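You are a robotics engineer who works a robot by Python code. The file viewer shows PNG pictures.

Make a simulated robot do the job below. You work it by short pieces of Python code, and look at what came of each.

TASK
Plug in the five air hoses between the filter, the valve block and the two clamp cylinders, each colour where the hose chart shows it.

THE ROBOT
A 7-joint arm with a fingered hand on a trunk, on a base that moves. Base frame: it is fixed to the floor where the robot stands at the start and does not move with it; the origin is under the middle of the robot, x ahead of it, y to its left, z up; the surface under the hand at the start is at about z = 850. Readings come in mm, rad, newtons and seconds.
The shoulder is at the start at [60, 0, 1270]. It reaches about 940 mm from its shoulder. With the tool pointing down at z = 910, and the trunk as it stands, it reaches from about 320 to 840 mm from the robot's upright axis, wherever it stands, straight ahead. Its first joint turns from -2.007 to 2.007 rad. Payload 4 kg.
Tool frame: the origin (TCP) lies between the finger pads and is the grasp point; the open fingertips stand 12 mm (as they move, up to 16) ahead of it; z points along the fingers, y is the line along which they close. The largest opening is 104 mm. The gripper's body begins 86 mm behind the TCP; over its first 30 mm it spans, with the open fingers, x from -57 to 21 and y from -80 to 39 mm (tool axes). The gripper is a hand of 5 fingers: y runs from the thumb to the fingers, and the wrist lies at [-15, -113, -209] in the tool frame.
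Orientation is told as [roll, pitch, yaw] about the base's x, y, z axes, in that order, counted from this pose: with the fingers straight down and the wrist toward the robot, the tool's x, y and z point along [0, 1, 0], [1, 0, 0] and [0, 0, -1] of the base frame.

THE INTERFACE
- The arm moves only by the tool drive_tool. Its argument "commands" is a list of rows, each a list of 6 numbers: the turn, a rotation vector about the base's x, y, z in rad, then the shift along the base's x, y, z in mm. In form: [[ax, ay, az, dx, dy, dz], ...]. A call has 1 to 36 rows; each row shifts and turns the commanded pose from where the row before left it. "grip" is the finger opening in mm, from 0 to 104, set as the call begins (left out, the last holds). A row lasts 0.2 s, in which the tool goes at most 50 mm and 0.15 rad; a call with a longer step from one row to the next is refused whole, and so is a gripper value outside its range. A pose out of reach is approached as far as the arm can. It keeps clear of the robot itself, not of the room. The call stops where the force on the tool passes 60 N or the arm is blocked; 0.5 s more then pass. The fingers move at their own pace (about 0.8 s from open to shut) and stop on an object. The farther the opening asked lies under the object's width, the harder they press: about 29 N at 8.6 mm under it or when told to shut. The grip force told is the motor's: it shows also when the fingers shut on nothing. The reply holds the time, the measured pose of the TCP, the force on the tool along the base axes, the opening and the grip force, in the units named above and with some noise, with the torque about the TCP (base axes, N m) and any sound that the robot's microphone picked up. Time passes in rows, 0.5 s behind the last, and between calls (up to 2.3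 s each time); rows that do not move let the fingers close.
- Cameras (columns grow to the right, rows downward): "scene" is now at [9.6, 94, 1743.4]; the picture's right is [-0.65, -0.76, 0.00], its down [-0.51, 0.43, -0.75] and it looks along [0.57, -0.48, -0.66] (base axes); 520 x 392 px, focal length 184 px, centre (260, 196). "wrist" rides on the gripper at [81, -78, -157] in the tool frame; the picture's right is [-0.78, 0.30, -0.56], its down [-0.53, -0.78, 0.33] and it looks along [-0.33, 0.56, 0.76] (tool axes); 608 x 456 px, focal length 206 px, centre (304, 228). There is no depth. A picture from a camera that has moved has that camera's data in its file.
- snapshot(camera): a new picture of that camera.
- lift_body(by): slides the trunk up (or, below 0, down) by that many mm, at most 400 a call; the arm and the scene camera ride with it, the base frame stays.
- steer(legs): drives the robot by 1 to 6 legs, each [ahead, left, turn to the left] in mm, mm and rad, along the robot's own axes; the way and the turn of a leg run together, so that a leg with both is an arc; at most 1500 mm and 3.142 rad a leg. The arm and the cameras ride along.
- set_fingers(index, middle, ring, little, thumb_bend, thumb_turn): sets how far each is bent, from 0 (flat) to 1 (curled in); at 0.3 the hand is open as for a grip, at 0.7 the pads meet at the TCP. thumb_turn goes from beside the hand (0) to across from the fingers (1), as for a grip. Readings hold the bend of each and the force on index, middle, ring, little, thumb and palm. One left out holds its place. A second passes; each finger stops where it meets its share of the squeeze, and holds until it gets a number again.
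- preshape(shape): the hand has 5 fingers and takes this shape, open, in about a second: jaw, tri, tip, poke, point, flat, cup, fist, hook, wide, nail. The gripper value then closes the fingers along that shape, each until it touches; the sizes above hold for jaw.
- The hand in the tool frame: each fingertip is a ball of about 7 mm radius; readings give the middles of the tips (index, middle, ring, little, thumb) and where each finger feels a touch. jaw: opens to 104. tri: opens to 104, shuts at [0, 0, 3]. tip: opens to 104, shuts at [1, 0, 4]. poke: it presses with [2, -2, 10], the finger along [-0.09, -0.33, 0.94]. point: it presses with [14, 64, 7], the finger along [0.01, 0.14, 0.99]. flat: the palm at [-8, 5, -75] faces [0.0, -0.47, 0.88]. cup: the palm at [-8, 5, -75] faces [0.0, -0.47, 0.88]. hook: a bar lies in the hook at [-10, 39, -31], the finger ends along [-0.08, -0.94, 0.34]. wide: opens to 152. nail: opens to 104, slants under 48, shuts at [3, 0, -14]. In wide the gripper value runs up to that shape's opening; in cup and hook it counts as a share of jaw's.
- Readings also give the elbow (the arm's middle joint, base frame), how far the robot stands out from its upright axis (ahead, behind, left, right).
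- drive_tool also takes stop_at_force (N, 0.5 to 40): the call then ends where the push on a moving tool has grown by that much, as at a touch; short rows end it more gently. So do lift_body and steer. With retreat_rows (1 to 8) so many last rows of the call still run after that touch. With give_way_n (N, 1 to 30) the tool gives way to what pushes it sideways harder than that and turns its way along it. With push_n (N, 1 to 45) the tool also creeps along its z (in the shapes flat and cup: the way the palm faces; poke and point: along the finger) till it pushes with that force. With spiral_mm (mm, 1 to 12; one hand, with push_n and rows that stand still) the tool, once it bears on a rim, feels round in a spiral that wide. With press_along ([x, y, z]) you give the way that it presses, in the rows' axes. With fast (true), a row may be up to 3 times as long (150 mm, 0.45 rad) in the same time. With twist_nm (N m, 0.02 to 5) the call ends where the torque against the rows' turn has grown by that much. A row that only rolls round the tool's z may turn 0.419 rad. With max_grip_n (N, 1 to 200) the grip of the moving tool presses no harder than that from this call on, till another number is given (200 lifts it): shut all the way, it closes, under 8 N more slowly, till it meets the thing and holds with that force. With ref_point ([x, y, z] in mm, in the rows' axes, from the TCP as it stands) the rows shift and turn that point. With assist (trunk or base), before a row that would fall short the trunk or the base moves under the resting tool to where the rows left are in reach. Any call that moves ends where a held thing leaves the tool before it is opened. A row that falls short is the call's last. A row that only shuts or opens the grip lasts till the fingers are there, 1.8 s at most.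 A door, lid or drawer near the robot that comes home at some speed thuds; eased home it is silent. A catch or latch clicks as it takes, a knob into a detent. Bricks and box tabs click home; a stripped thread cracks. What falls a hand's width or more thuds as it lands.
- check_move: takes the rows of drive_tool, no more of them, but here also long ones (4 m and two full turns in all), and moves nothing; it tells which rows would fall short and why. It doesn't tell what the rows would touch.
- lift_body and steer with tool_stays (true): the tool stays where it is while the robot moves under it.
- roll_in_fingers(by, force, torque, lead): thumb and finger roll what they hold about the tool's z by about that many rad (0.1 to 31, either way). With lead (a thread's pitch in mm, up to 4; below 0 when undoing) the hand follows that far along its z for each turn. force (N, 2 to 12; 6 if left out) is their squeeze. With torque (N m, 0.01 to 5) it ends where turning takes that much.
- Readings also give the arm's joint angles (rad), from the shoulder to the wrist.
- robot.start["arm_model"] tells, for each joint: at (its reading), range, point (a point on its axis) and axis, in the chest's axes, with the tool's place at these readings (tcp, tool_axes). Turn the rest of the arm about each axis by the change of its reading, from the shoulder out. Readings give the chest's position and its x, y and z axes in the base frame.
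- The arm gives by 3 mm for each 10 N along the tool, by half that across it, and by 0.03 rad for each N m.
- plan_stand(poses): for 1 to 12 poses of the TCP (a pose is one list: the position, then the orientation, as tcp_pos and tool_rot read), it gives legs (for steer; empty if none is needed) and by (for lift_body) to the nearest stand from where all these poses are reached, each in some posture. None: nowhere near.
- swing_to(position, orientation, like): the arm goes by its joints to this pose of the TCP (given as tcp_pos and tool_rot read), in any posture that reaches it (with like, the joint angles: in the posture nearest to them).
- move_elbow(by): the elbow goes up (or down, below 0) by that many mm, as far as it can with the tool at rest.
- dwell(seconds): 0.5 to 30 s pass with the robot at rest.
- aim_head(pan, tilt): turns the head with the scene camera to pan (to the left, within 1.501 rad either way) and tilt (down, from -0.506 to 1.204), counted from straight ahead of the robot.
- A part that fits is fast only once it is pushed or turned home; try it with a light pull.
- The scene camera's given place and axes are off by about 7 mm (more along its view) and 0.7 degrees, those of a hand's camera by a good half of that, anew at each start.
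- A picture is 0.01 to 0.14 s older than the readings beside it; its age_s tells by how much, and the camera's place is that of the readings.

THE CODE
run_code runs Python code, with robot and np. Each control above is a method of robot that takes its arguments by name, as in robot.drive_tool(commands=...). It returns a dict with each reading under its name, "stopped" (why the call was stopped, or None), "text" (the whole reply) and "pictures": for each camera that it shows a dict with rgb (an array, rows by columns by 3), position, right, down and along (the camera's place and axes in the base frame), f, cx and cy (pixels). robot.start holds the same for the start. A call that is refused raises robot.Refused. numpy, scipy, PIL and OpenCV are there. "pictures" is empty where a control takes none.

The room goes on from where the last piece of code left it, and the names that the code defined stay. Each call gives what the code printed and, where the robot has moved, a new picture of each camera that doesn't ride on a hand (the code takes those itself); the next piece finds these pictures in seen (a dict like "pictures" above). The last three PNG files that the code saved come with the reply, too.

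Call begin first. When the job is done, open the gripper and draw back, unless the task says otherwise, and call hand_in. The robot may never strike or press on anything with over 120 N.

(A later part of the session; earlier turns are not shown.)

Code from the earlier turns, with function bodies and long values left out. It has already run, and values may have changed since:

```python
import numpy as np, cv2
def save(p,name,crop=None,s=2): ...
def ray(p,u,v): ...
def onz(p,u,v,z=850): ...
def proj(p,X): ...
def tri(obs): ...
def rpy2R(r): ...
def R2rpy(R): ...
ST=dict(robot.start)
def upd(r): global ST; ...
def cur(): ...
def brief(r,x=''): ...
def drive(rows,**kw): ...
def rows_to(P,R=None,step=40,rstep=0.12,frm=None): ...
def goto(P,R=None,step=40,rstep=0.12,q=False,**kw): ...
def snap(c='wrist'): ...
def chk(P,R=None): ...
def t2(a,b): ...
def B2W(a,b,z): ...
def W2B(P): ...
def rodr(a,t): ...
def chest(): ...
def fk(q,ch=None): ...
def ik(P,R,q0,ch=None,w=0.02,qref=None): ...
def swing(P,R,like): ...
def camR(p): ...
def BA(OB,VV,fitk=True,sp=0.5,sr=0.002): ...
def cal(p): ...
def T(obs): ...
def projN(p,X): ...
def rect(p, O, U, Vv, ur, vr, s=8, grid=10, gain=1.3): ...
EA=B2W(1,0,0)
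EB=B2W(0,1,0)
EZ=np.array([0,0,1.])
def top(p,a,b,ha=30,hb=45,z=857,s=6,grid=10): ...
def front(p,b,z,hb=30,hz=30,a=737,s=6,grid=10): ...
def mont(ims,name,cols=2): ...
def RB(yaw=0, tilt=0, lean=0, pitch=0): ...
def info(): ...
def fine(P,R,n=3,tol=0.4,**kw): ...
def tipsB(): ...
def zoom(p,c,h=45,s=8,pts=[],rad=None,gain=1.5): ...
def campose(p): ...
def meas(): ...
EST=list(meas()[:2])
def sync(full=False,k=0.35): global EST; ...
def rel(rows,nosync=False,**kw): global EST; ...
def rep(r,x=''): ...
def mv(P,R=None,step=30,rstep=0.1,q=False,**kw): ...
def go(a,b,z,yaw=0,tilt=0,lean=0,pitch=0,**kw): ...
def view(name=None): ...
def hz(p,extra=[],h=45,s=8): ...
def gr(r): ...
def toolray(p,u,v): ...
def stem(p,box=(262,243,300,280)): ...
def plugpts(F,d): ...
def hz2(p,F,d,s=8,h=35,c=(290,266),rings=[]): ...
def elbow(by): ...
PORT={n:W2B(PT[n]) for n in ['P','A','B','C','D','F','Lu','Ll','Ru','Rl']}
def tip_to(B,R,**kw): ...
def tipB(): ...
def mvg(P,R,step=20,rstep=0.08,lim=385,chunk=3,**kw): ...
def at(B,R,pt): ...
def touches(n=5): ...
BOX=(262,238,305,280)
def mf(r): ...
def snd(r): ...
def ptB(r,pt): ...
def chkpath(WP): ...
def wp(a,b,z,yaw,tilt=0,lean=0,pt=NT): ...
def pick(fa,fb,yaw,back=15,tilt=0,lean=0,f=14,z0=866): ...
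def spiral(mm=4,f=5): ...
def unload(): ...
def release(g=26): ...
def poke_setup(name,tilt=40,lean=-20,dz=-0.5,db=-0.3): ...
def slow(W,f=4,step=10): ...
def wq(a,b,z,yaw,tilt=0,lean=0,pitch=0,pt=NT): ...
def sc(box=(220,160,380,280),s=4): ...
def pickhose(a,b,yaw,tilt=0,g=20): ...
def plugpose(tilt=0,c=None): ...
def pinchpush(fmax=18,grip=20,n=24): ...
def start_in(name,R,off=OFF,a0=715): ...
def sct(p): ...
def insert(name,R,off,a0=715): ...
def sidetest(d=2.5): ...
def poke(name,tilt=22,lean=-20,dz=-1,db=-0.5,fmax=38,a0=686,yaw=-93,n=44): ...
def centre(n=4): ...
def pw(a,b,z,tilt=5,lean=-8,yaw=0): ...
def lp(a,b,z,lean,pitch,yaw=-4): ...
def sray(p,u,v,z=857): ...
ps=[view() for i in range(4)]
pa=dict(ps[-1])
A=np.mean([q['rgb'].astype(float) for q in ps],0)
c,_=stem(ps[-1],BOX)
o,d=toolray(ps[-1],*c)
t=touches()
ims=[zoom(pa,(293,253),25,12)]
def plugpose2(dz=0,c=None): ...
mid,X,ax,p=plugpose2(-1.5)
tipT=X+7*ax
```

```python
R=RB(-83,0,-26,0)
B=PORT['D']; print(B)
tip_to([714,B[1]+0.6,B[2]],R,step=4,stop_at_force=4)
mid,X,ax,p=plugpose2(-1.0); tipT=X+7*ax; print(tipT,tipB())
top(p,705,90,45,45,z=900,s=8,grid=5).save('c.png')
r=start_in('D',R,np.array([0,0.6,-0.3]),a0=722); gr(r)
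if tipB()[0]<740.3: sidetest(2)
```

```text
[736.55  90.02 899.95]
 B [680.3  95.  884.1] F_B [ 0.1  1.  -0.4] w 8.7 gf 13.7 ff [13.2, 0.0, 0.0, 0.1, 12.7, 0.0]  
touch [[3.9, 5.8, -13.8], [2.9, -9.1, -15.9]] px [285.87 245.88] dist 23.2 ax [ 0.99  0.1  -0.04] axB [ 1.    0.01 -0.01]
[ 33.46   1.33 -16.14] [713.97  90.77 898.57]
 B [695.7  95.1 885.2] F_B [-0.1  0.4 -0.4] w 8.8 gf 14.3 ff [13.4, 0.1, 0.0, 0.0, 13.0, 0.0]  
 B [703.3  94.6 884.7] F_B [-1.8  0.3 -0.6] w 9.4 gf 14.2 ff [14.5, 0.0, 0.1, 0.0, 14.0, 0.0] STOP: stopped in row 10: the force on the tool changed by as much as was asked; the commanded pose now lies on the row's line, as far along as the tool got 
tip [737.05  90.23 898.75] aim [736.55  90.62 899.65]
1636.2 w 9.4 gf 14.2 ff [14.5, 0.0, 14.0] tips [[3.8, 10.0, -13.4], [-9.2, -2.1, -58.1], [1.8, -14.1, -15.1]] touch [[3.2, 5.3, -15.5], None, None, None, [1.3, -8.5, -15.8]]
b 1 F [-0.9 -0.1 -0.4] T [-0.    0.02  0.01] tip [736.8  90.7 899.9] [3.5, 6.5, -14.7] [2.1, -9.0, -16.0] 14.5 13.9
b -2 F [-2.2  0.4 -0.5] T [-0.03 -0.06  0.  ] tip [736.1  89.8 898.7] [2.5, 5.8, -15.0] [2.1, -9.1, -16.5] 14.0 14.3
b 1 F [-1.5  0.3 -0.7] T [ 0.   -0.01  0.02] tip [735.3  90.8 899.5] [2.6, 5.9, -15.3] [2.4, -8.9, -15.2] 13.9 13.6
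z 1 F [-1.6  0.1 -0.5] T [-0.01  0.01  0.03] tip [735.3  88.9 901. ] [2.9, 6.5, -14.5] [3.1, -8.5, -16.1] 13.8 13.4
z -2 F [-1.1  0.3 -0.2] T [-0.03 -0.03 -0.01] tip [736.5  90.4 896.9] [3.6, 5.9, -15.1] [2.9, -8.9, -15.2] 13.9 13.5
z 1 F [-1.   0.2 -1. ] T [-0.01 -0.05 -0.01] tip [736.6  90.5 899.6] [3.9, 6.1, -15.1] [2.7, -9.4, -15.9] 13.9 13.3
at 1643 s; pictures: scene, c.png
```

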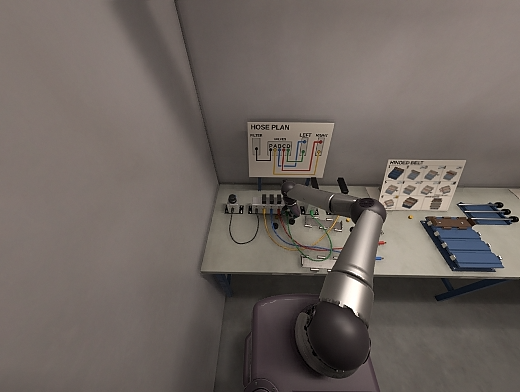

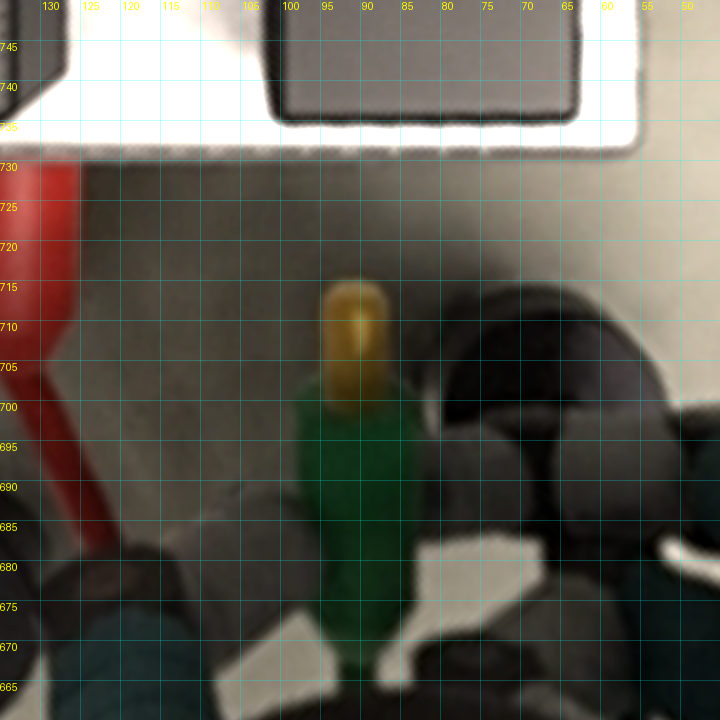

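```python
rel([[0,0,0,*(-EZ*1.5)]]+[[0]*6]*2,nosync=True)
r=spiral(5,5); print(r['stopped'])
w=view(); hz(w,s=8).save('a.png')
```

```text
B [705.3  91.9 880.9] F_B [-4.2  1.8 -0.6] w 8.5 gf 14.0 ff [13.2, 0.0, 0.0, 0.1, 14.7, 0.0]  
['the tool went since the first touch: [2.1, -3.2, -3.1]'] tip [738.95  86.97 895.88]
1660.5 w 8.5 gf 14.0 ff [13.2, 0.0, 14.7] tips [[4.9, 11.2, -13.2], [-9.2, -2.1, -58.1], [2.9, -13.8, -15.6]] touch [[6.0, 7.0, -13.9], None, None, None, [3.9, -9.0, -15.9]]
None
at 1661 s; pictures: scene, a.png
```

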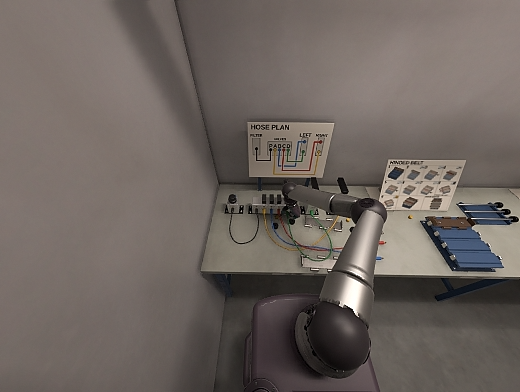

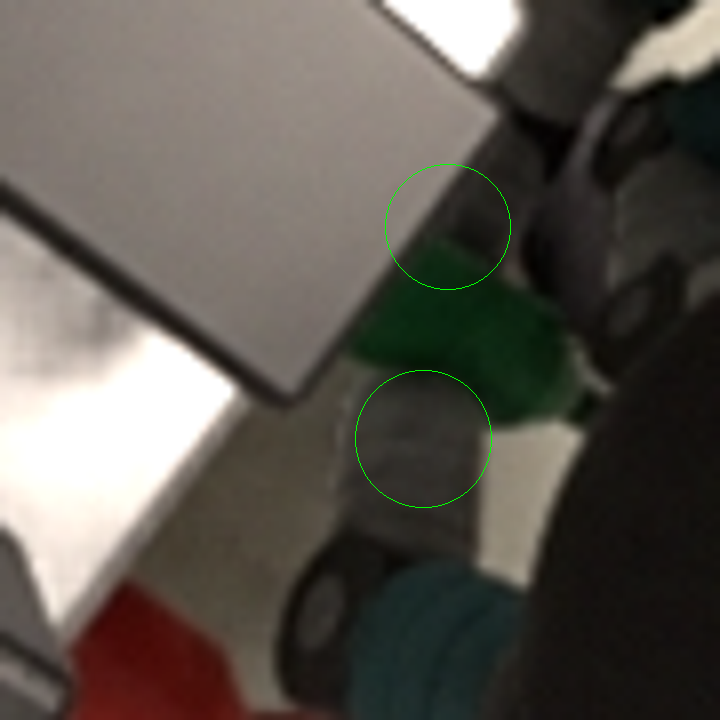

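```python
rel([[0,0,0,*(EB*1.5+EZ*0.7)]]*2+[[0]*6]*2,nosync=True)
sidetest(2.5)
w=view(); hz(w,s=8).save('a.png')
```

```text
b 1 F [-5.7 -1.7 -2.5] T [ 0.   -0.06 -0.07] tip [738.2  90.2 896.3] [6.5, 5.9, -13.2] [5.6, -8.9, -14.9] 14.2 11.3
b -2 F [-4.8  1.2 -2. ] T [-0.03 -0.07  0.  ] tip [738.5  87.8 897. ] [6.9, 6.0, -13.7] [4.3, -8.8, -14.5] 12.1 12.6
b 1 F [-5.1 -0.6 -2.2] T [ 0.05 -0.03 -0.05] tip [738.9  87.6 897.4] [7.2, 6.2, -14.1] [4.7, -8.8, -14.1] 13.2 11.5
z 1 F [-5.4 -1.5 -3.4] T [ 0.01 -0.03 -0.04] tip [739.2  88.2 899.4] [7.0, 5.8, -13.5] [5.1, -8.7, -14.8] 13.7 11.3
z -2 F [-4.7 -0.1  0.4] T [ 0.04 -0.03 -0.02] tip [740.1  88.3 896.1] [6.9, 5.8, -15.6] [5.1, -9.8, -16.1] 13.0 13.2
z 1 F [-5.2 -0.8 -1.5] T [ 0.02 -0.06 -0.04] tip [740.8  89.6 897.2] [6.8, 5.8, -14.3] [4.8, -9.2, -14.3] 14.0 12.4
at 1669 s; pictures: scene, a.png
```

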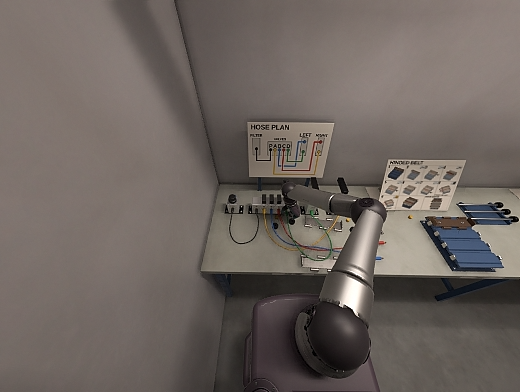

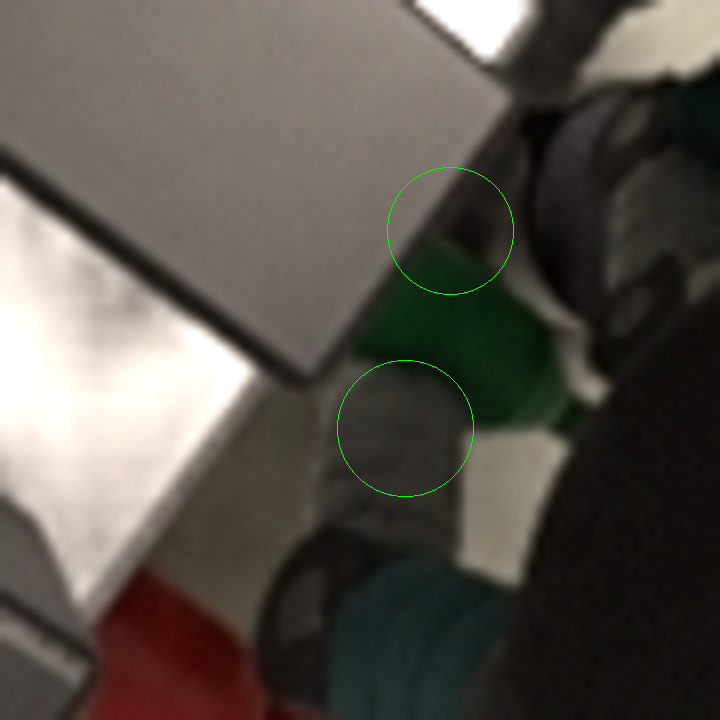

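```python
centre(); r=pinchpush(fmax=16); unload(); w=view(); hz(w,s=8).save('a.png')
```

```text
centre [-5.1 -0.8 -2.4] [740.9  89.6 897.2]
centre [-3.8 -0.4 -1. ] [740.6  89.8 897. ]
centre [-3.4  0.1  0.5] [739.1  88.7 896.6]
0 tip [741.5  89.9 896.4] F [-1.9  1.9  1.5] T [-0.06 -0.06  0.09] w 9.2 [17.4, 0.0, 0.0, 0.1, 19.6, 0.0] [[3.2, 5.9, -15.2], [5.2, -9.0, -16.1]] [] 
1 tip [741.   89.3 895.9] F [-4.2  1.8  1.1] T [-0.03 -0.09  0.02] w 8.7 [17.3, 0.1, 0.0, 0.0, 19.2, 0.1] [[3.6, 6.5, -14.8], [3.9, -9.1, -15.5]] [] 
2 tip [742.8  91.2 897.1] F [-5.3  0.9 -0. ] T [ 0.03 -0.11  0.  ] w 8.5 [17.4, 0.0, 0.0, 0.0, 18.4, 0.0] [[3.5, 5.7, -15.0], [4.0, -8.5, -15.9]] [] 
3 tip [743.2  91.7 896.7] F [-6.8  0.4  0.6] T [ 0.02 -0.1  -0.06] w 8.5 [17.3, 0.1, 0.0, 0.0, 18.2, 0.0] [[4.1, 6.1, -15.3], [4.0, -9.4, -16.0]] [] 
4 tip [743.6  91.2 896.7] F [-7.4 -0.4 -0.3] T [ 0.01 -0.1  -0.05] w 8.4 [17.3, 0.1, 0.1, 0.0, 17.5, 0.0] [[3.6, 5.7, -14.3], [3.2, -8.7, -16.1]] [] 
5 tip [743.8  90.9 896.3] F [-8.   0.6  0.7] T [-0.02 -0.11 -0.03] w 8.4 [16.7, 0.0, 0.0, 0.0, 18.3, 0.0] [[3.0, 6.4, -14.4], [3.1, -9.1, -16.4]] [] 
6 tip [745.7  90.9 896.3] F [-10.2  -0.1   2. ] T [-0.02 -0.16 -0.09] w 8.7 [17.6, 0.0, 0.1, 0.0, 19.3, 0.1] [[4.5, 5.8, -15.7], [2.9, -9.1, -16.0]] [] 
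7 tip [746.1  90.9 896.4] F [-12.3  -1.    1. ] T [-0.03 -0.19 -0.13] w 8.7 [17.8, 0.0, 0.0, 0.0, 18.8, 0.1] [[3.7, 6.4, -15.1], [2.2, -9.4, -15.8]] [] 
8 tip [746.2  90.6 896.4] F [-13.4   0.1   0.7] T [ 0.02 -0.18 -0.13] w 8.7 [17.6, 0.0, 0.1, 0.0, 19.7, 0.0] [[4.3, 6.4, -14.6], [2.0, -9.6, -15.9]] [] 
9 tip [745.7  90.2 896.2] F [-15.3  -0.8   0.6] T [ 0.04 -0.19 -0.13] w 8.7 [17.6, 0.0, 0.1, 0.0, 18.8, 0.0] [[3.1, 6.2, -15.1], [2.3, -9.6, -16.0]] [] 
10 tip [746.1  90.2 896.3] F [-17.2  -1.4  -0.6] T [ 0.   -0.21 -0.09] w 8.6 [18.1, 0.0, 0.1, 0.1, 18.0, 0.0] [[3.0, 7.0, -14.7], [1.6, -9.3, -16.1]] [] 
unloaded [-1.29 -0.42 -1.52] tip [741.94  91.09 898.53]
at 1686 s; pictures: scene, a.png
```

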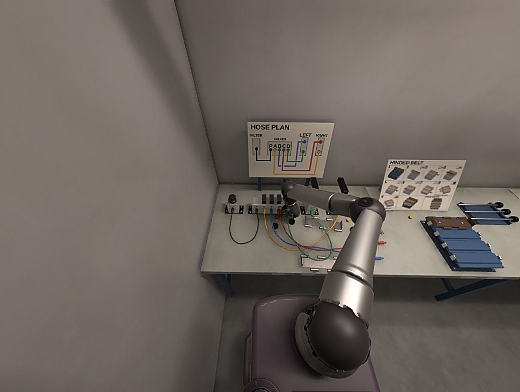

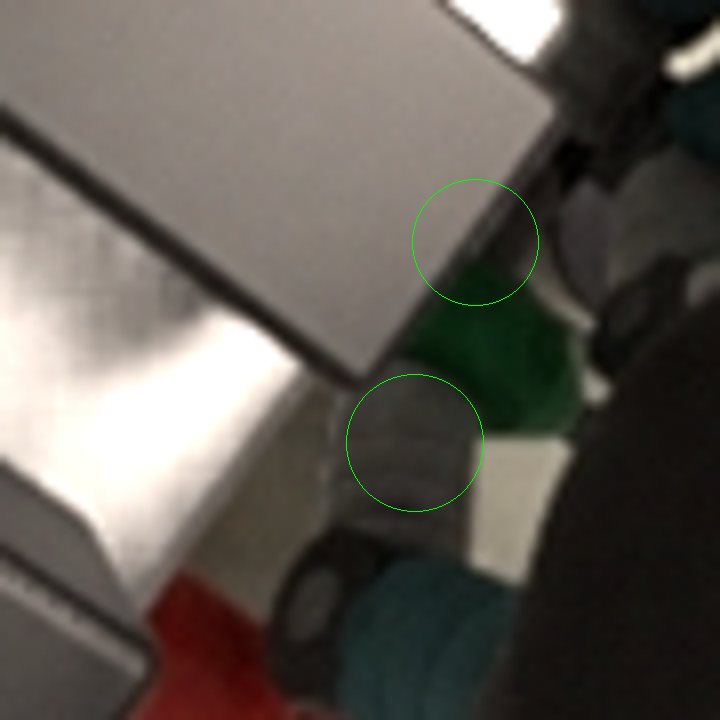

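```python
r=pinchpush(fmax=19); unload(); w=view(); hz(w,s=8).save('a.png')
```

```text
0 tip [742.1  91.4 896.7] F [-2.2  0.1 -0.6] T [ 0.01 -0.04 -0.05] w 8.6 [18.8, 0.1, 0.0, 0.0, 17.9, 0.0] [[3.9, 5.8, -14.8], [3.8, -8.9, -16.0]] [] 
1 tip [742.6  91.  896.5] F [-4.6  0.1 -0.5] T [ 0.   -0.05 -0.03] w 8.6 [18.8, 0.0, 0.0, 0.0, 18.7, 0.0] [[3.8, 6.5, -14.7], [2.6, -9.7, -16.2]] [] 
2 tip [744.9  90.5 897.3] F [-6.1 -0.4  0.2] T [ 0.01 -0.08 -0.08] w 8.6 [18.9, 0.0, 0.0, 0.0, 18.3, 0.0] [[4.5, 6.2, -15.0], [2.8, -9.9, -15.8]] [] 
3 tip [745.5  90.3 895.4] F [-10.    0.1   0.6] T [ 0.01 -0.11 -0.08] w 8.6 [18.3, 0.0, 0.0, 0.0, 19.4, 0.1] [[4.4, 6.5, -14.7], [3.0, -9.1, -16.6]] [] 
4 tip [745.8  90.3 895.5] F [-11.9  -0.9   0.3] T [ 0.01 -0.14 -0.12] w 8.6 [18.7, 0.0, 0.0, 0.0, 18.8, 0.1] [[3.7, 6.4, -14.9], [1.2, -8.7, -16.0]] [] 
5 tip [744.7  91.5 896.6] F [-13.7  -0.1  -0.2] T [ 0.   -0.16 -0.14] w 8.6 [18.4, 0.1, 0.0, 0.1, 19.3, 0.0] [[3.9, 5.7, -14.5], [1.6, -8.6, -16.4]] [] 
6 tip [744.9  91.4 896.6] F [-14.5   0.1   0. ] T [-0.04 -0.21 -0.12] w 8.6 [18.2, 0.0, 0.0, 0.0, 19.5, 0.0] [[4.1, 6.2, -15.3], [2.1, -8.3, -16.2]] [] 
7 tip [746.   90.5 896.8] F [-16.6   0.2   0.5] T [ 0.01 -0.23 -0.14] w 8.6 [18.0, 0.0, 0.0, 0.0, 19.7, 0.0] [[4.0, 7.2, -15.1], [0.4, -8.3, -15.7]] [] 
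8 tip [746.4  90.7 896.6] F [-17.7   0.2   0.4] T [-0.   -0.23 -0.13] w 8.7 [16.9, 0.0, 0.1, 0.0, 18.4, 0.1] [[4.1, 5.5, -14.8], [1.2, -9.0, -15.6]] [] 
9 tip [749.8  90.8 896.1] F [-17.5   0.7  -0.8] T [ 0.02 -0.18 -0.17] w 7.8 [14.9, 0.1, 0.1, 0.0, 17.2, 0.1] [[3.3, 6.3, -15.1], [-0.6, -8.4, -16.5]] [] 
10 tip [749.5  91.3 896.4] F [-17.4   1.9   0.6] T [-0.03 -0.26 -0.15] w 7.7 [14.6, 0.1, 0.0, 0.0, 18.2, 0.0] [[3.4, 5.9, -15.0], [-0.5, -7.7, -15.8]] [] 
11 tip [750.3  92.3 895. ] F [-17.1   1.6  -1.6] T [-0.03 -0.19 -0.15] w 7.5 [14.5, 0.0, 0.1, 0.0, 16.8, 0.0] [[3.9, 5.2, -14.6], [-1.5, -7.7, -16.8]] [] 
12 tip [754.6  95.  892.3] F [-9.3  3.1 -6.2] T [-0.03 -0.03 -0.02] w 0.0 [13.1, 5.0, 0.0, 0.0, 14.6, 0.0] [[4.5, 3.6, -16.6], [0.8, -6.0, -18.9]] [] 
13 tip [754.8  95.1 892.3] F [-8.9  4.8 -7.4] T [-0.03 -0.05 -0.09] w 0.0 [14.5, 5.4, 0.1, 0.0, 15.1, 0.1] [[4.1, 2.6, -17.0], [0.6, -6.6, -18.5]] [] 
14 tip [756.4  95.3 892.8] F [-11.5   3.5  -6. ] T [-0.05 -0.14 -0.11] w 0.0 [14.9, 6.3, 0.0, 0.0, 14.9, 0.1] [[3.6, 2.3, -17.8], [-0.3, -6.3, -18.8]] [] 
15 tip [756.6  94.6 892.4] F [-14.2   3.4  -5.7] T [-0.07 -0.15 -0.19] w 0.0 [16.6, 6.7, 0.0, 0.0, 14.6, 0.0] [[4.1, 1.4, -17.2], [-0.8, -5.5, -19.4]] [] 
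16 tip [756.8  94.6 892.2] F [-16.2   2.   -3.8] T [-0.04 -0.24 -0.27] w 0.0 [17.2, 7.6, 0.0, 0.0, 14.4, 0.1] [[4.0, 1.4, -17.9], [-0.5, -5.2, -18.4]] [] 
17 tip [759.   94.9 890.7] F [-18.5   1.7  -3.9] T [-0.09 -0.29 -0.34] w 0.0 [19.1, 8.2, 0.1, 0.0, 14.4, 0.0] [[3.9, 1.9, -17.1], [0.4, -4.8, -19.5]] [] 
18 tip [759.1  94.7 891.8] F [-20.6   1.2  -2.1] T [-0.12 -0.28 -0.5 ] w 0.0 [23.2, 9.0, 0.1, 0.1, 16.5, 0.1] [[7.0, 27.9, -26.0], [-0.5, -5.5, -17.4]] [] 
unloaded [ 0.39  2.89 -3.25] tip [753.69  95.   892.14]
at 1708 s; pictures: scene, a.png
```

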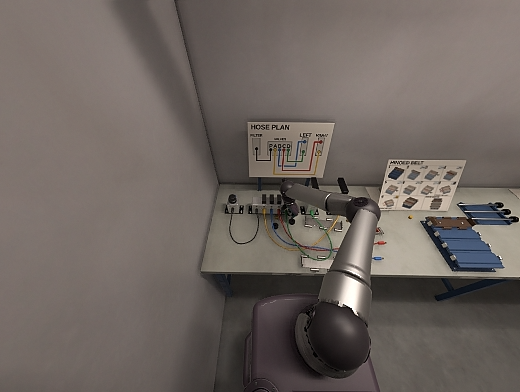

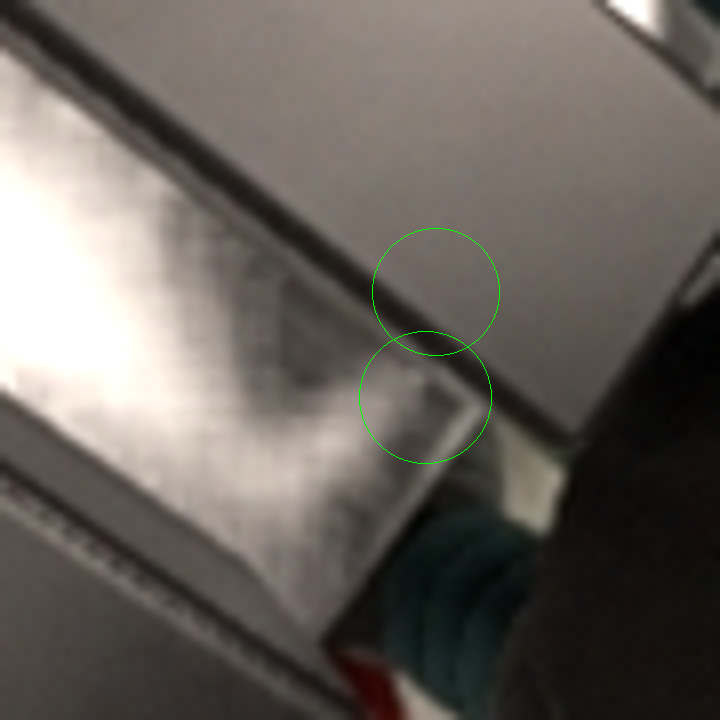

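```python
r=rel([[0]*6]*4,grip=18,nosync=True); rep(r); gr(r)
r=rel([[0,0,0,*(-EA*3-EB*1.5+EZ*1.5)]]*2+[[0]*6]*2,grip=26,nosync=True); rep(r); gr(r); sync(True)
R=EST[1]; mv(EST[0]-R[:,2]*30+np.array([0,0,8])-EA*5,R,step=6,stop_at_force=4)
mvg(*wq(660,88,950,-88,12,-20,0),step=10)
w=view('b.png'); top(w,715,90,35,30,z=900,s=10,grid=5).save('a.png')
```

```text
B [720.9  96.  880.6] F_B [-2.1 -4.7  6.7] w 18.4 gf 0.0 ff [0.1, 8.0, 0.1, 0.1, 0.5, 0.0]  
1710.8 w 18.4 gf 0.0 ff [0.1, 8.0, 0.5] tips [[3.4, 16.3, -12.6], [-8.8, -4.1, -46.5], [2.6, -18.0, -15.0]] touch [None, [-7.9, 0.7, -23.6], None, None, [2.3, -11.0, -15.8]]
 B [713.7  96.4 881.7] F_B [-1.   0.3  0.2] w 25.2 gf 0.1 ff [0.1, 0.0, 0.1, 0.1, 0.0, 0.0]  
1712.2 w 25.2 gf 0.1 ff [0.1, 0.0, 0.0] tips [[2.3, 19.7, -12.4], [-8.8, -4.1, -46.5], [2.1, -21.1, -15.1]] touch None
 B [709.3  83.2 917.3] F_B [1.1 0.  0.1] w 25.3 gf 0.0 ff [0.1, 0.0, 0.1, 0.0, 0.0, 0.0]  
 B [660.   91.6 936.3] F_B [1.7 0.4 0.1] w 25.3 gf 0.0 ff [0.0, 0.1, 0.1, 0.0, 0.0, 0.1]  
  B [660.02  91.57 936.3 ] q [ 0.61  1.39  1.07  1.66  1.39 -1.23 -0.39] elbow [ 422. -121. 1337.] wrist [ 600.  129. 1164.]
at 1717 s; pictures: scene, b.png, a.png
```

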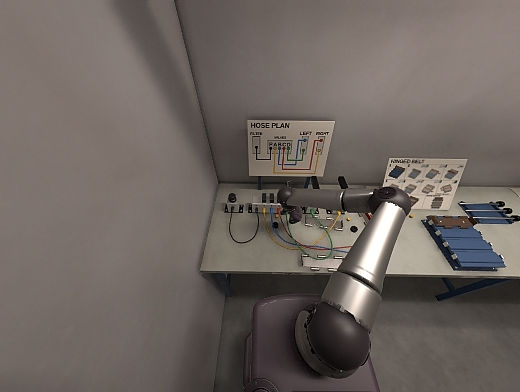

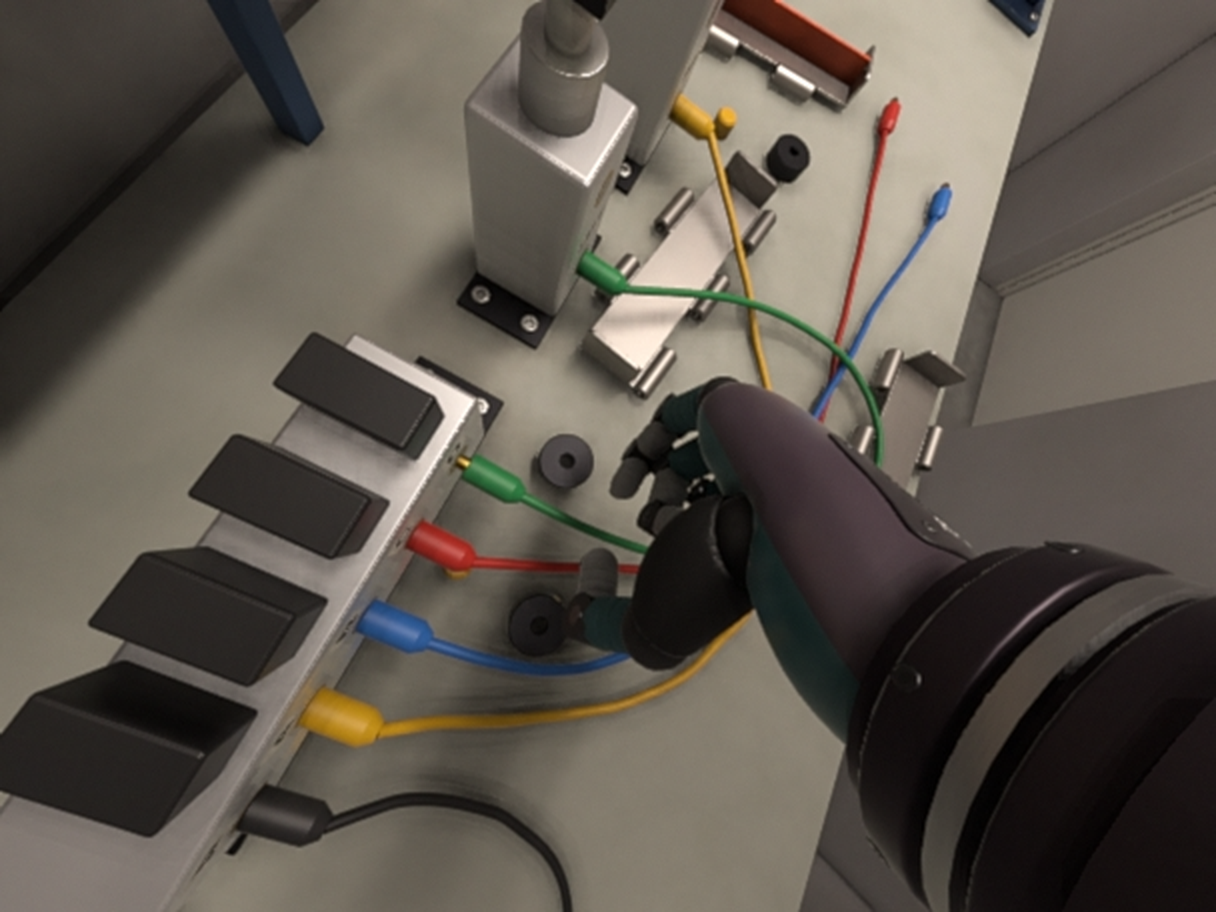

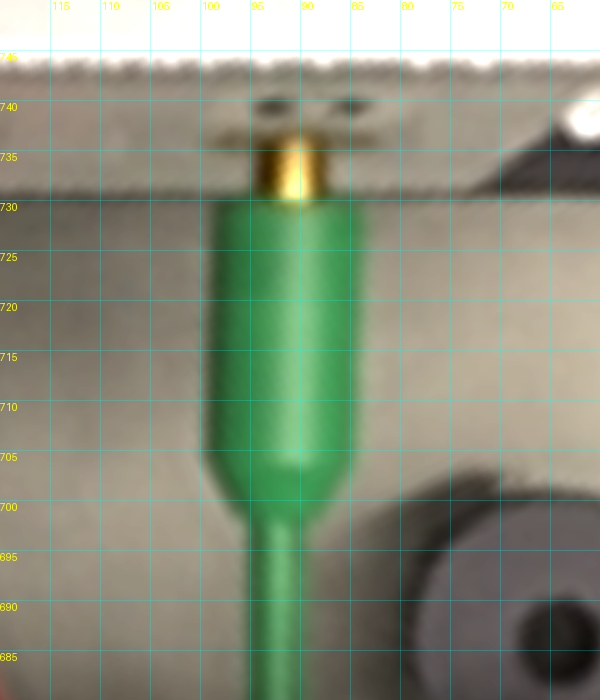

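```python
w=poke_setup('D',tilt=22,db=1)
ok=poke('D',db=1.2,dz=-1.8); print(ok)
```

```text
B [676.9  88.7 947.9] F_B [ 0.6 -0.6 -0.3] w 25.5 gf 0.1 ff [0.0, 0.0, 0.1, 0.0, 0.1, 0.0]  
  B [676.87  88.69 947.9 ] q [ 0.62  1.37  1.05  1.71  1.25 -1.19 -0.16] elbow [ 424. -122. 1344.] wrist [ 584.  132. 1163.]
 B [673.1  90.  915.5] F_B [ 0.3 -0.1 -0.4] w 0.1 gf 0.0 ff [0.0, 0.1, 0.1, 0.0, 0.1, 0.0]  
 B [677.7  92.  904.6] F_B [-1.3 -0.5  1.3] w 0.1 gf 0.1 ff [0.1, 0.0, 0.0, 0.0, 0.0, 0.0] STOP: stopped in row 8: the force on the tool changed by as much as was asked; the commanded pose now lies on the row's line, as far along as the tool got 
0 ball [683.2  94.2 903.1] F [-0.8 -0.3  0.4] 0.0 [2.0, -0.2, 3.0] None [] 
1 ball [685.1  92.6 900.5] F [-2.6  0.3  1.7] 0.0 [2.5, 0.3, 3.7] None [] 
2 ball [688.8  92.8 901. ] F [-0.2  0.2  0.1] 0.0 [3.1, -1.1, 3.0] None [] 
3 ball [687.3  92.6 899.9] F [0.2 0.9 1.1] 0.1 [2.0, -0.4, 2.4] None [] 
4 ball [688.4  90.2 898.7] F [-1.7  1.2  1.2] 0.0 [2.1, 1.3, 3.1] None [] 
5 ball [690.4  90.  899.2] F [-3.3  0.7  0.9] 0.0 [2.1, 1.3, 3.1] None [] 
6 ball [690.2  91.6 898.6] F [-4.8  0.3  1.1] 0.9 [1.7, -1.0, 3.0] [8.2, -0.7, 4.4] [] 
7 ball [692.7  90.9 897.8] F [-6.   0.6  2.2] 1.7 [2.5, 0.8, 2.7] [6.5, -0.6, 4.7] [] 
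8 ball [691.9  93.6 900.4] F [-8.7  0.1  0.8] 2.3 [2.8, -3.3, 0.9] [8.0, -3.9, 2.6] [] 
9 ball [694.5  96.  902. ] F [-11.7  -1.5   0.1] 4.8 [3.9, -5.2, 1.1] [6.6, -4.9, 3.6] [] 
10 ball [695.1  94.9 902.6] F [-12.5   0.1  -0.3] 7.0 [3.9, -5.2, 1.1] [7.2, -3.2, 5.3] [] 
11 ball [694.5  94.4 902.7] F [-15.1   0.4  -0.2] 8.9 [3.2, -5.6, 0.2] [6.8, -4.3, 5.8] [] 
12 ball [694.8  94.3 902.5] F [-17.7  -1.   -0.2] 11.2 [3.2, -5.6, 0.2] [6.2, -5.1, 5.4] [] 
13 ball [698.2  97.1 903.6] F [-18.   -1.2  -0. ] 7.9 [4.2, -7.2, -0.1] [7.3, -5.6, 3.1] ['heard: snap'] 
 B [651.2  89.3 916.8] F_B [0.1 0.1 0.6] w 0.1 gf 0.1 ff [0.0, 0.0, 0.0, 0.0, 0.0, 0.0]  
True
at 1745 s; pictures: scene, b.png, a.png
```

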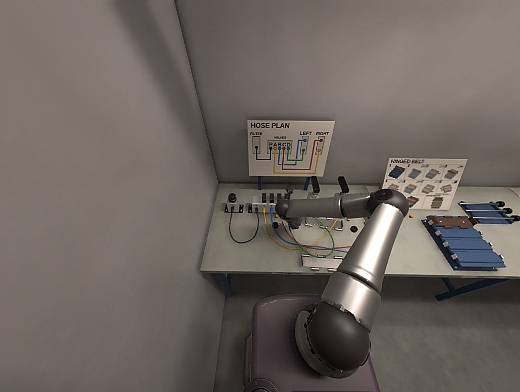

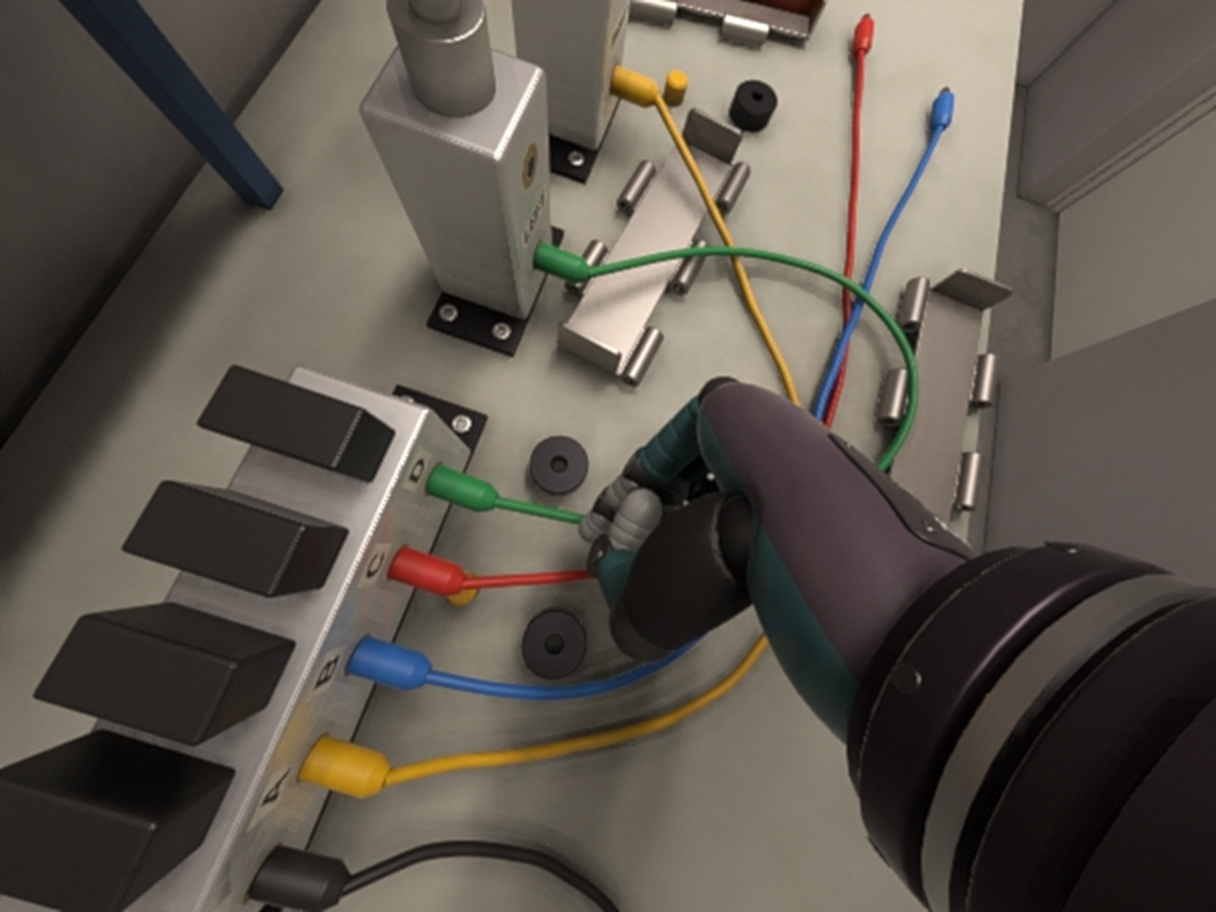

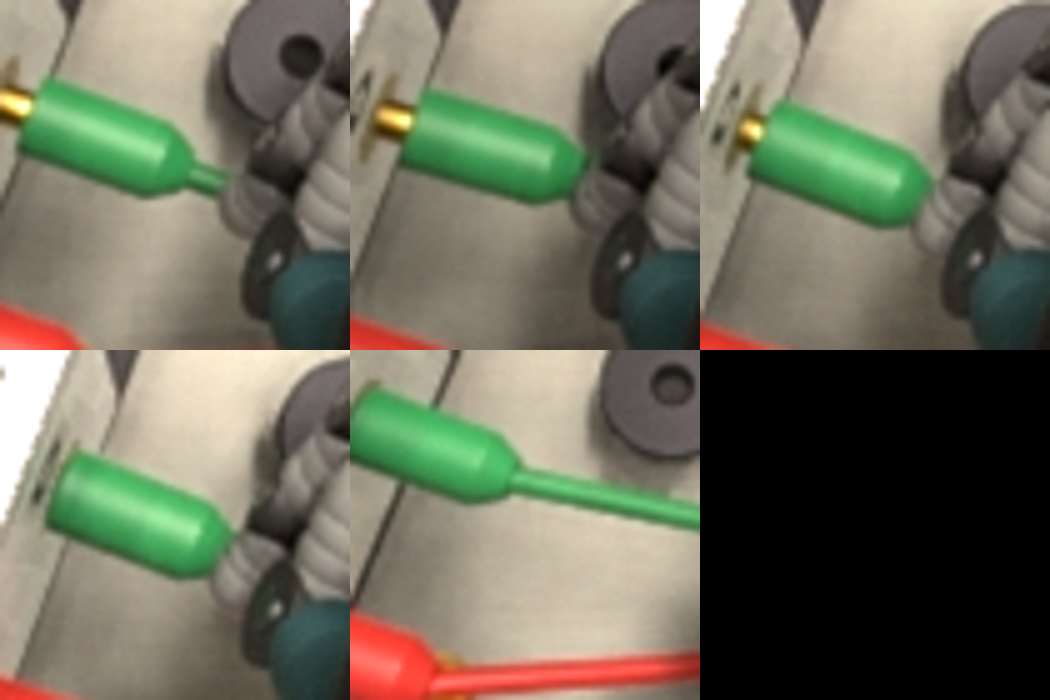

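```python
mvg(*wq(600,70,1010,-90,10,-10,0),step=15)
r=upd(robot.preshape(shape='nail')); rel([[0]*6]*3,grip=28,max_grip_n=200)
r=upd(robot.steer(legs=[[0,-200,0]])); sync(True); print(r['stopped'],W2B([*ST['robot x, y, heading'][:2],0]))
W=[wp(540,-250,1000,-140),wp(485,-325,960,-182),wp(477,-340,857,-190)]
chkpath(W)
for x in W[:2]: mvg(*x,step=20)
w=view('b.png'); top(w,520,-340,120,150,z=857,s=3.5,grid=20).save('a.png')
```

```text
B [597.3  70.8 994.2] F_B [ 1.1 -0.4  0.3] w 0.1 gf 0.1 ff [0.1, 0.1, 0.1, 0.0, 0.0, 0.0]  
  B [597.26  70.76 994.2 ] q [ 0.64  1.22  1.1   1.87  1.47 -1.41 -0.29] elbow [ 405. -119. 1398.] wrist [ 547.  147. 1216.]
None [  85.5  -124.73    0.  ]
5 every row is in reach
 B [ 537.2 -246.1  985.3] F_B [ 0.7 -0.4  0.1] w 27.1 gf 0.1 ff [0.0, 0.0, 0.0, 0.0, 0.1, 0.0]  
  B [ 537.19 -246.07  985.3 ] q [ 0.77  1.26  1.02  1.64  1.89 -1.67  0.01] elbow [ 383. -355. 1379.] wrist [ 613. -162. 1195.]
 B [ 483.5 -321.9  946.3] F_B [-0.5  0.1  0. ] w 27.1 gf 0.1 ff [0.0, 0.0, 0.0, 0.0, 0.0, 0.1]  
  B [ 483.49 -321.9   946.3 ] q [ 1.01  1.35  0.95  1.53  2.1  -1.59  0.33] elbow [ 325. -415. 1349.] wrist [ 599. -309. 1155.]
at 1764 s; pictures: scene, b.png, a.png
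```

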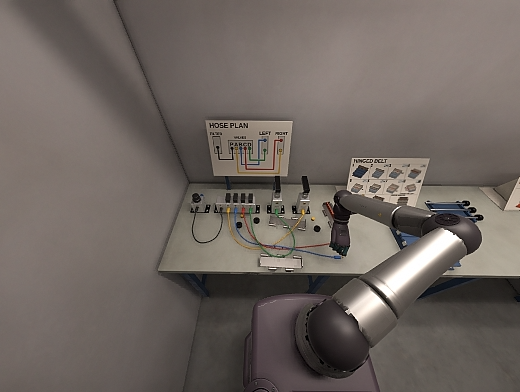

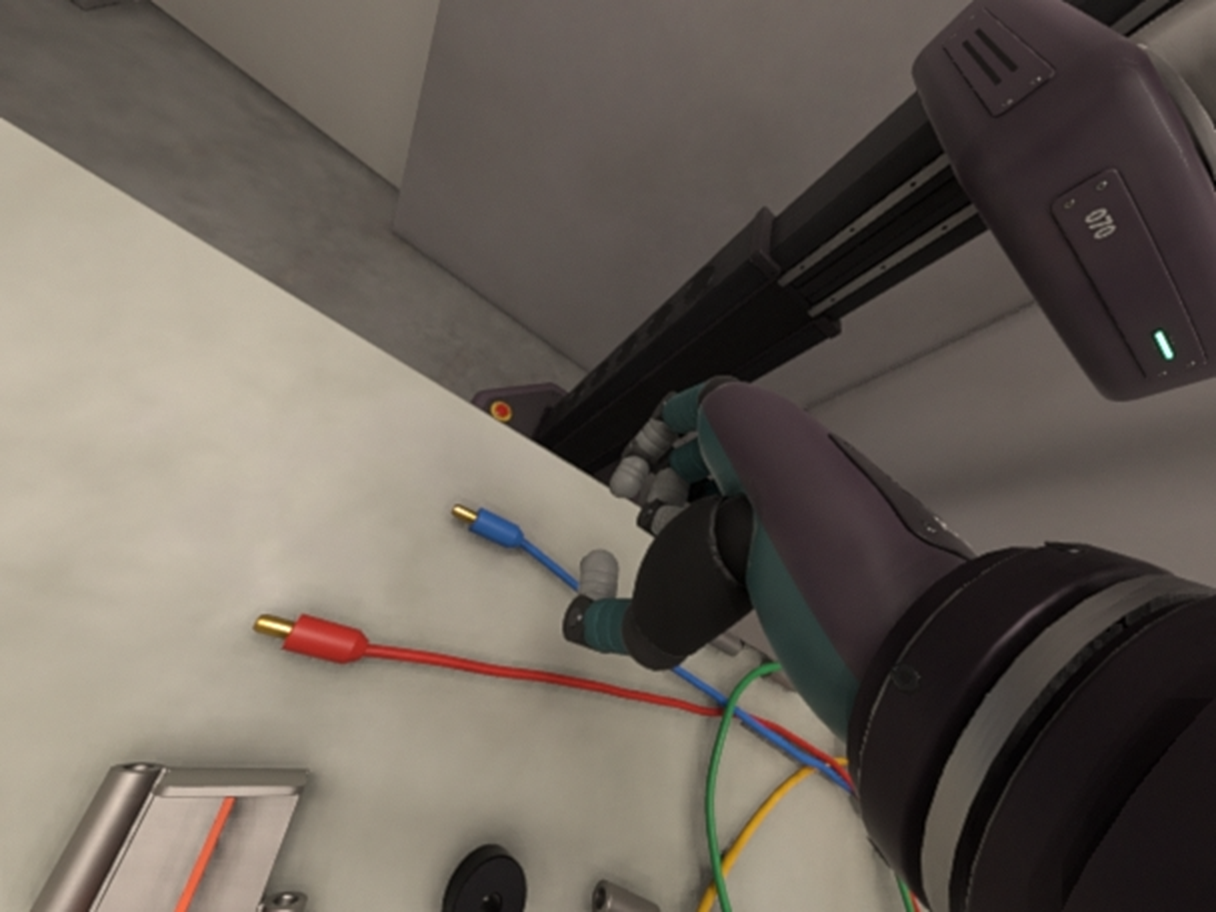

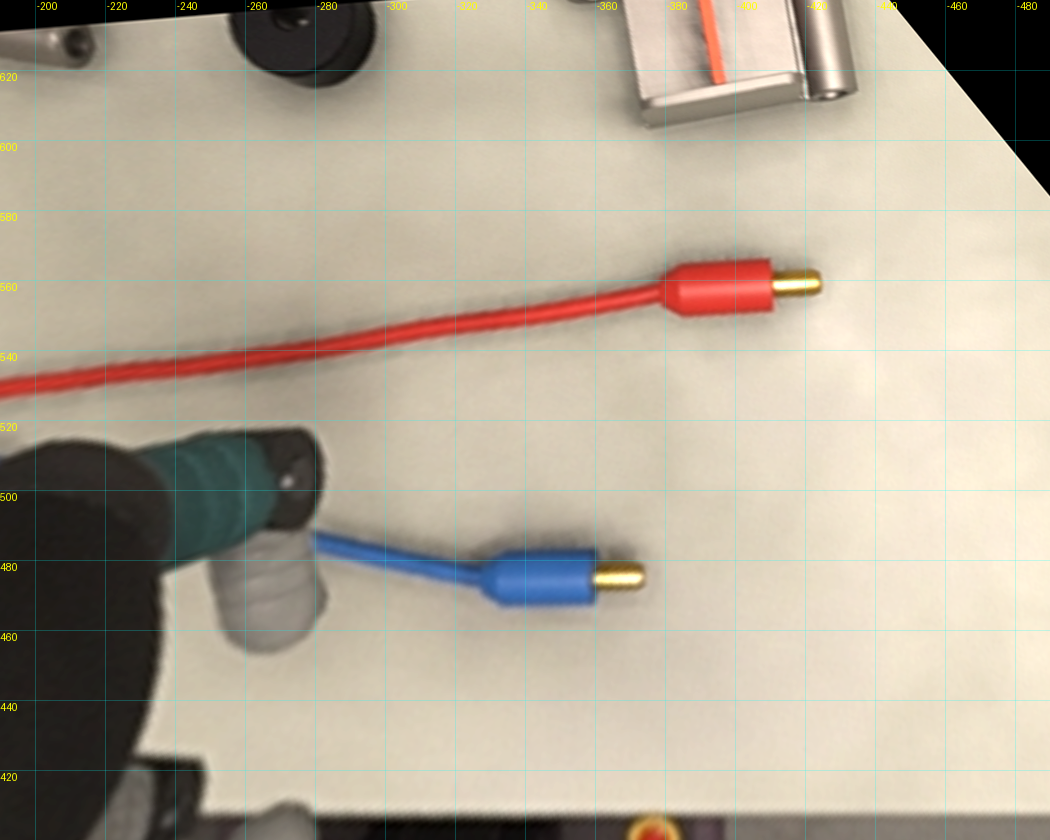

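```python
mvg(*wp(475,-343,897,-179),step=15)
w=view(); top(w,475,-347,35,45,z=858.7,s=10,grid=5).save('a.png')
```

```text
B [ 474.7 -342.1  881.8] F_B [ 0.3 -0.   0.2] w 27.1 gf 0.1 ff [0.1, 0.0, 0.0, 0.0, 0.0, 0.0]  
  B [ 474.67 -342.05  881.8 ] q [ 1.01  1.47  0.88  1.47  1.99 -1.52  0.26] elbow [ 331. -419. 1309.] wrist [ 587. -326. 1091.]
at 1767 s; pictures: scene, a.png
```

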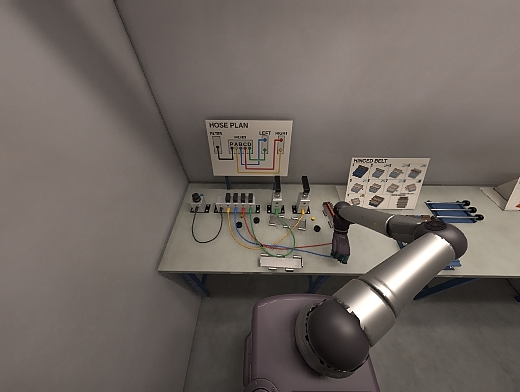

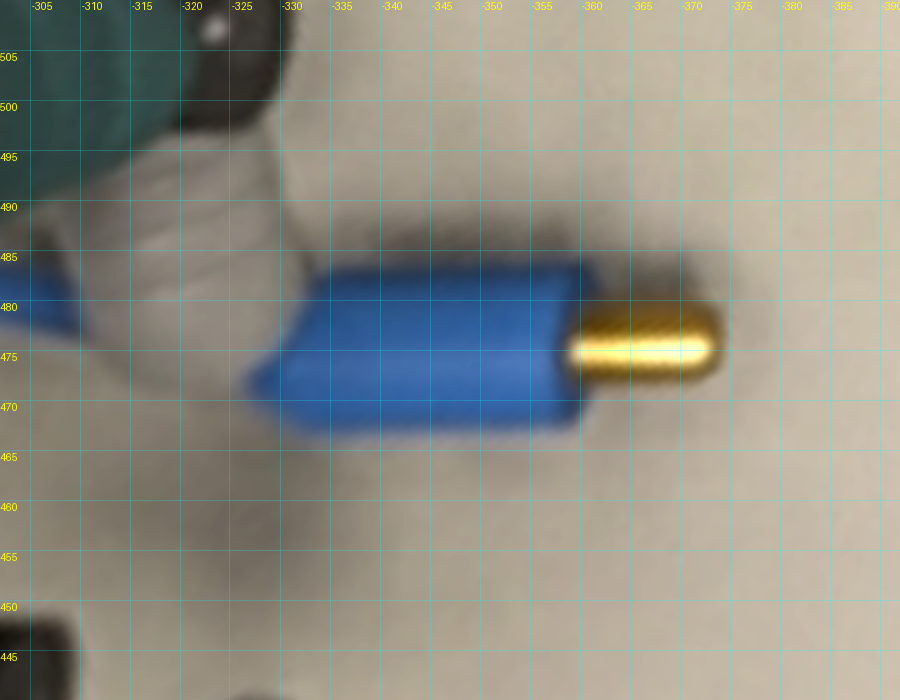

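```python
pick(475.6,-360,-179,back=16.5)
```

```text
B [ 475.4 -339.1  851.3] F_B [ 0.2 -0.2  0.1] w 27.1 gf 0.0 ff [0.0, 0.0, 0.0, 0.0, 0.0, 0.0]  
 B [ 474.7 -338.   842.9] F_B [-0.4 -0.9  0.5] w 27.9 gf 0.0 ff [0.2, 0.1, 0.0, 0.0, 0.1, 0.1] STOP: stopped in row 12: the force on the tool changed by as much as was asked; the commanded pose now lies on the row's line, as far along as the tool got 
[[ 454.65 -340.61  856.09]
 [ 497.43 -339.54  858.13]]
1774.9 w 11.0 gf 5.1 ff [7.4, 0.0, 5.9] tips [[3.3, 11.9, -14.1], [-9.6, -2.7, -56.9], [3.6, -14.7, -15.1]] touch [[3.7, 9.1, -13.5], None, None, None, [2.7, -9.6, -15.3]]
1776.4 w 10.4 gf 5.0 ff [4.7, 0.0, 4.7] tips [[3.4, 12.0, -13.1], [-9.6, -2.7, -56.9], [3.6, -14.7, -15.1]] touch [[3.1, 7.6, -14.7], None, None, None, [2.7, -8.5, -13.9]]
1777.3 w 8.8 gf 13.7 ff [12.3, 0.0, 12.3] tips [[5.2, 11.6, -13.2], [-9.4, -3.3, -57.3], [3.6, -14.7, -15.1]] touch [[5.3, 6.6, -14.4], None, None, None, [3.0, -8.6, -15.3]]
stem (array([281.7 , 250.25]), np.float64(126.1875))
at 1778 s; pictures: scene, a.png
```

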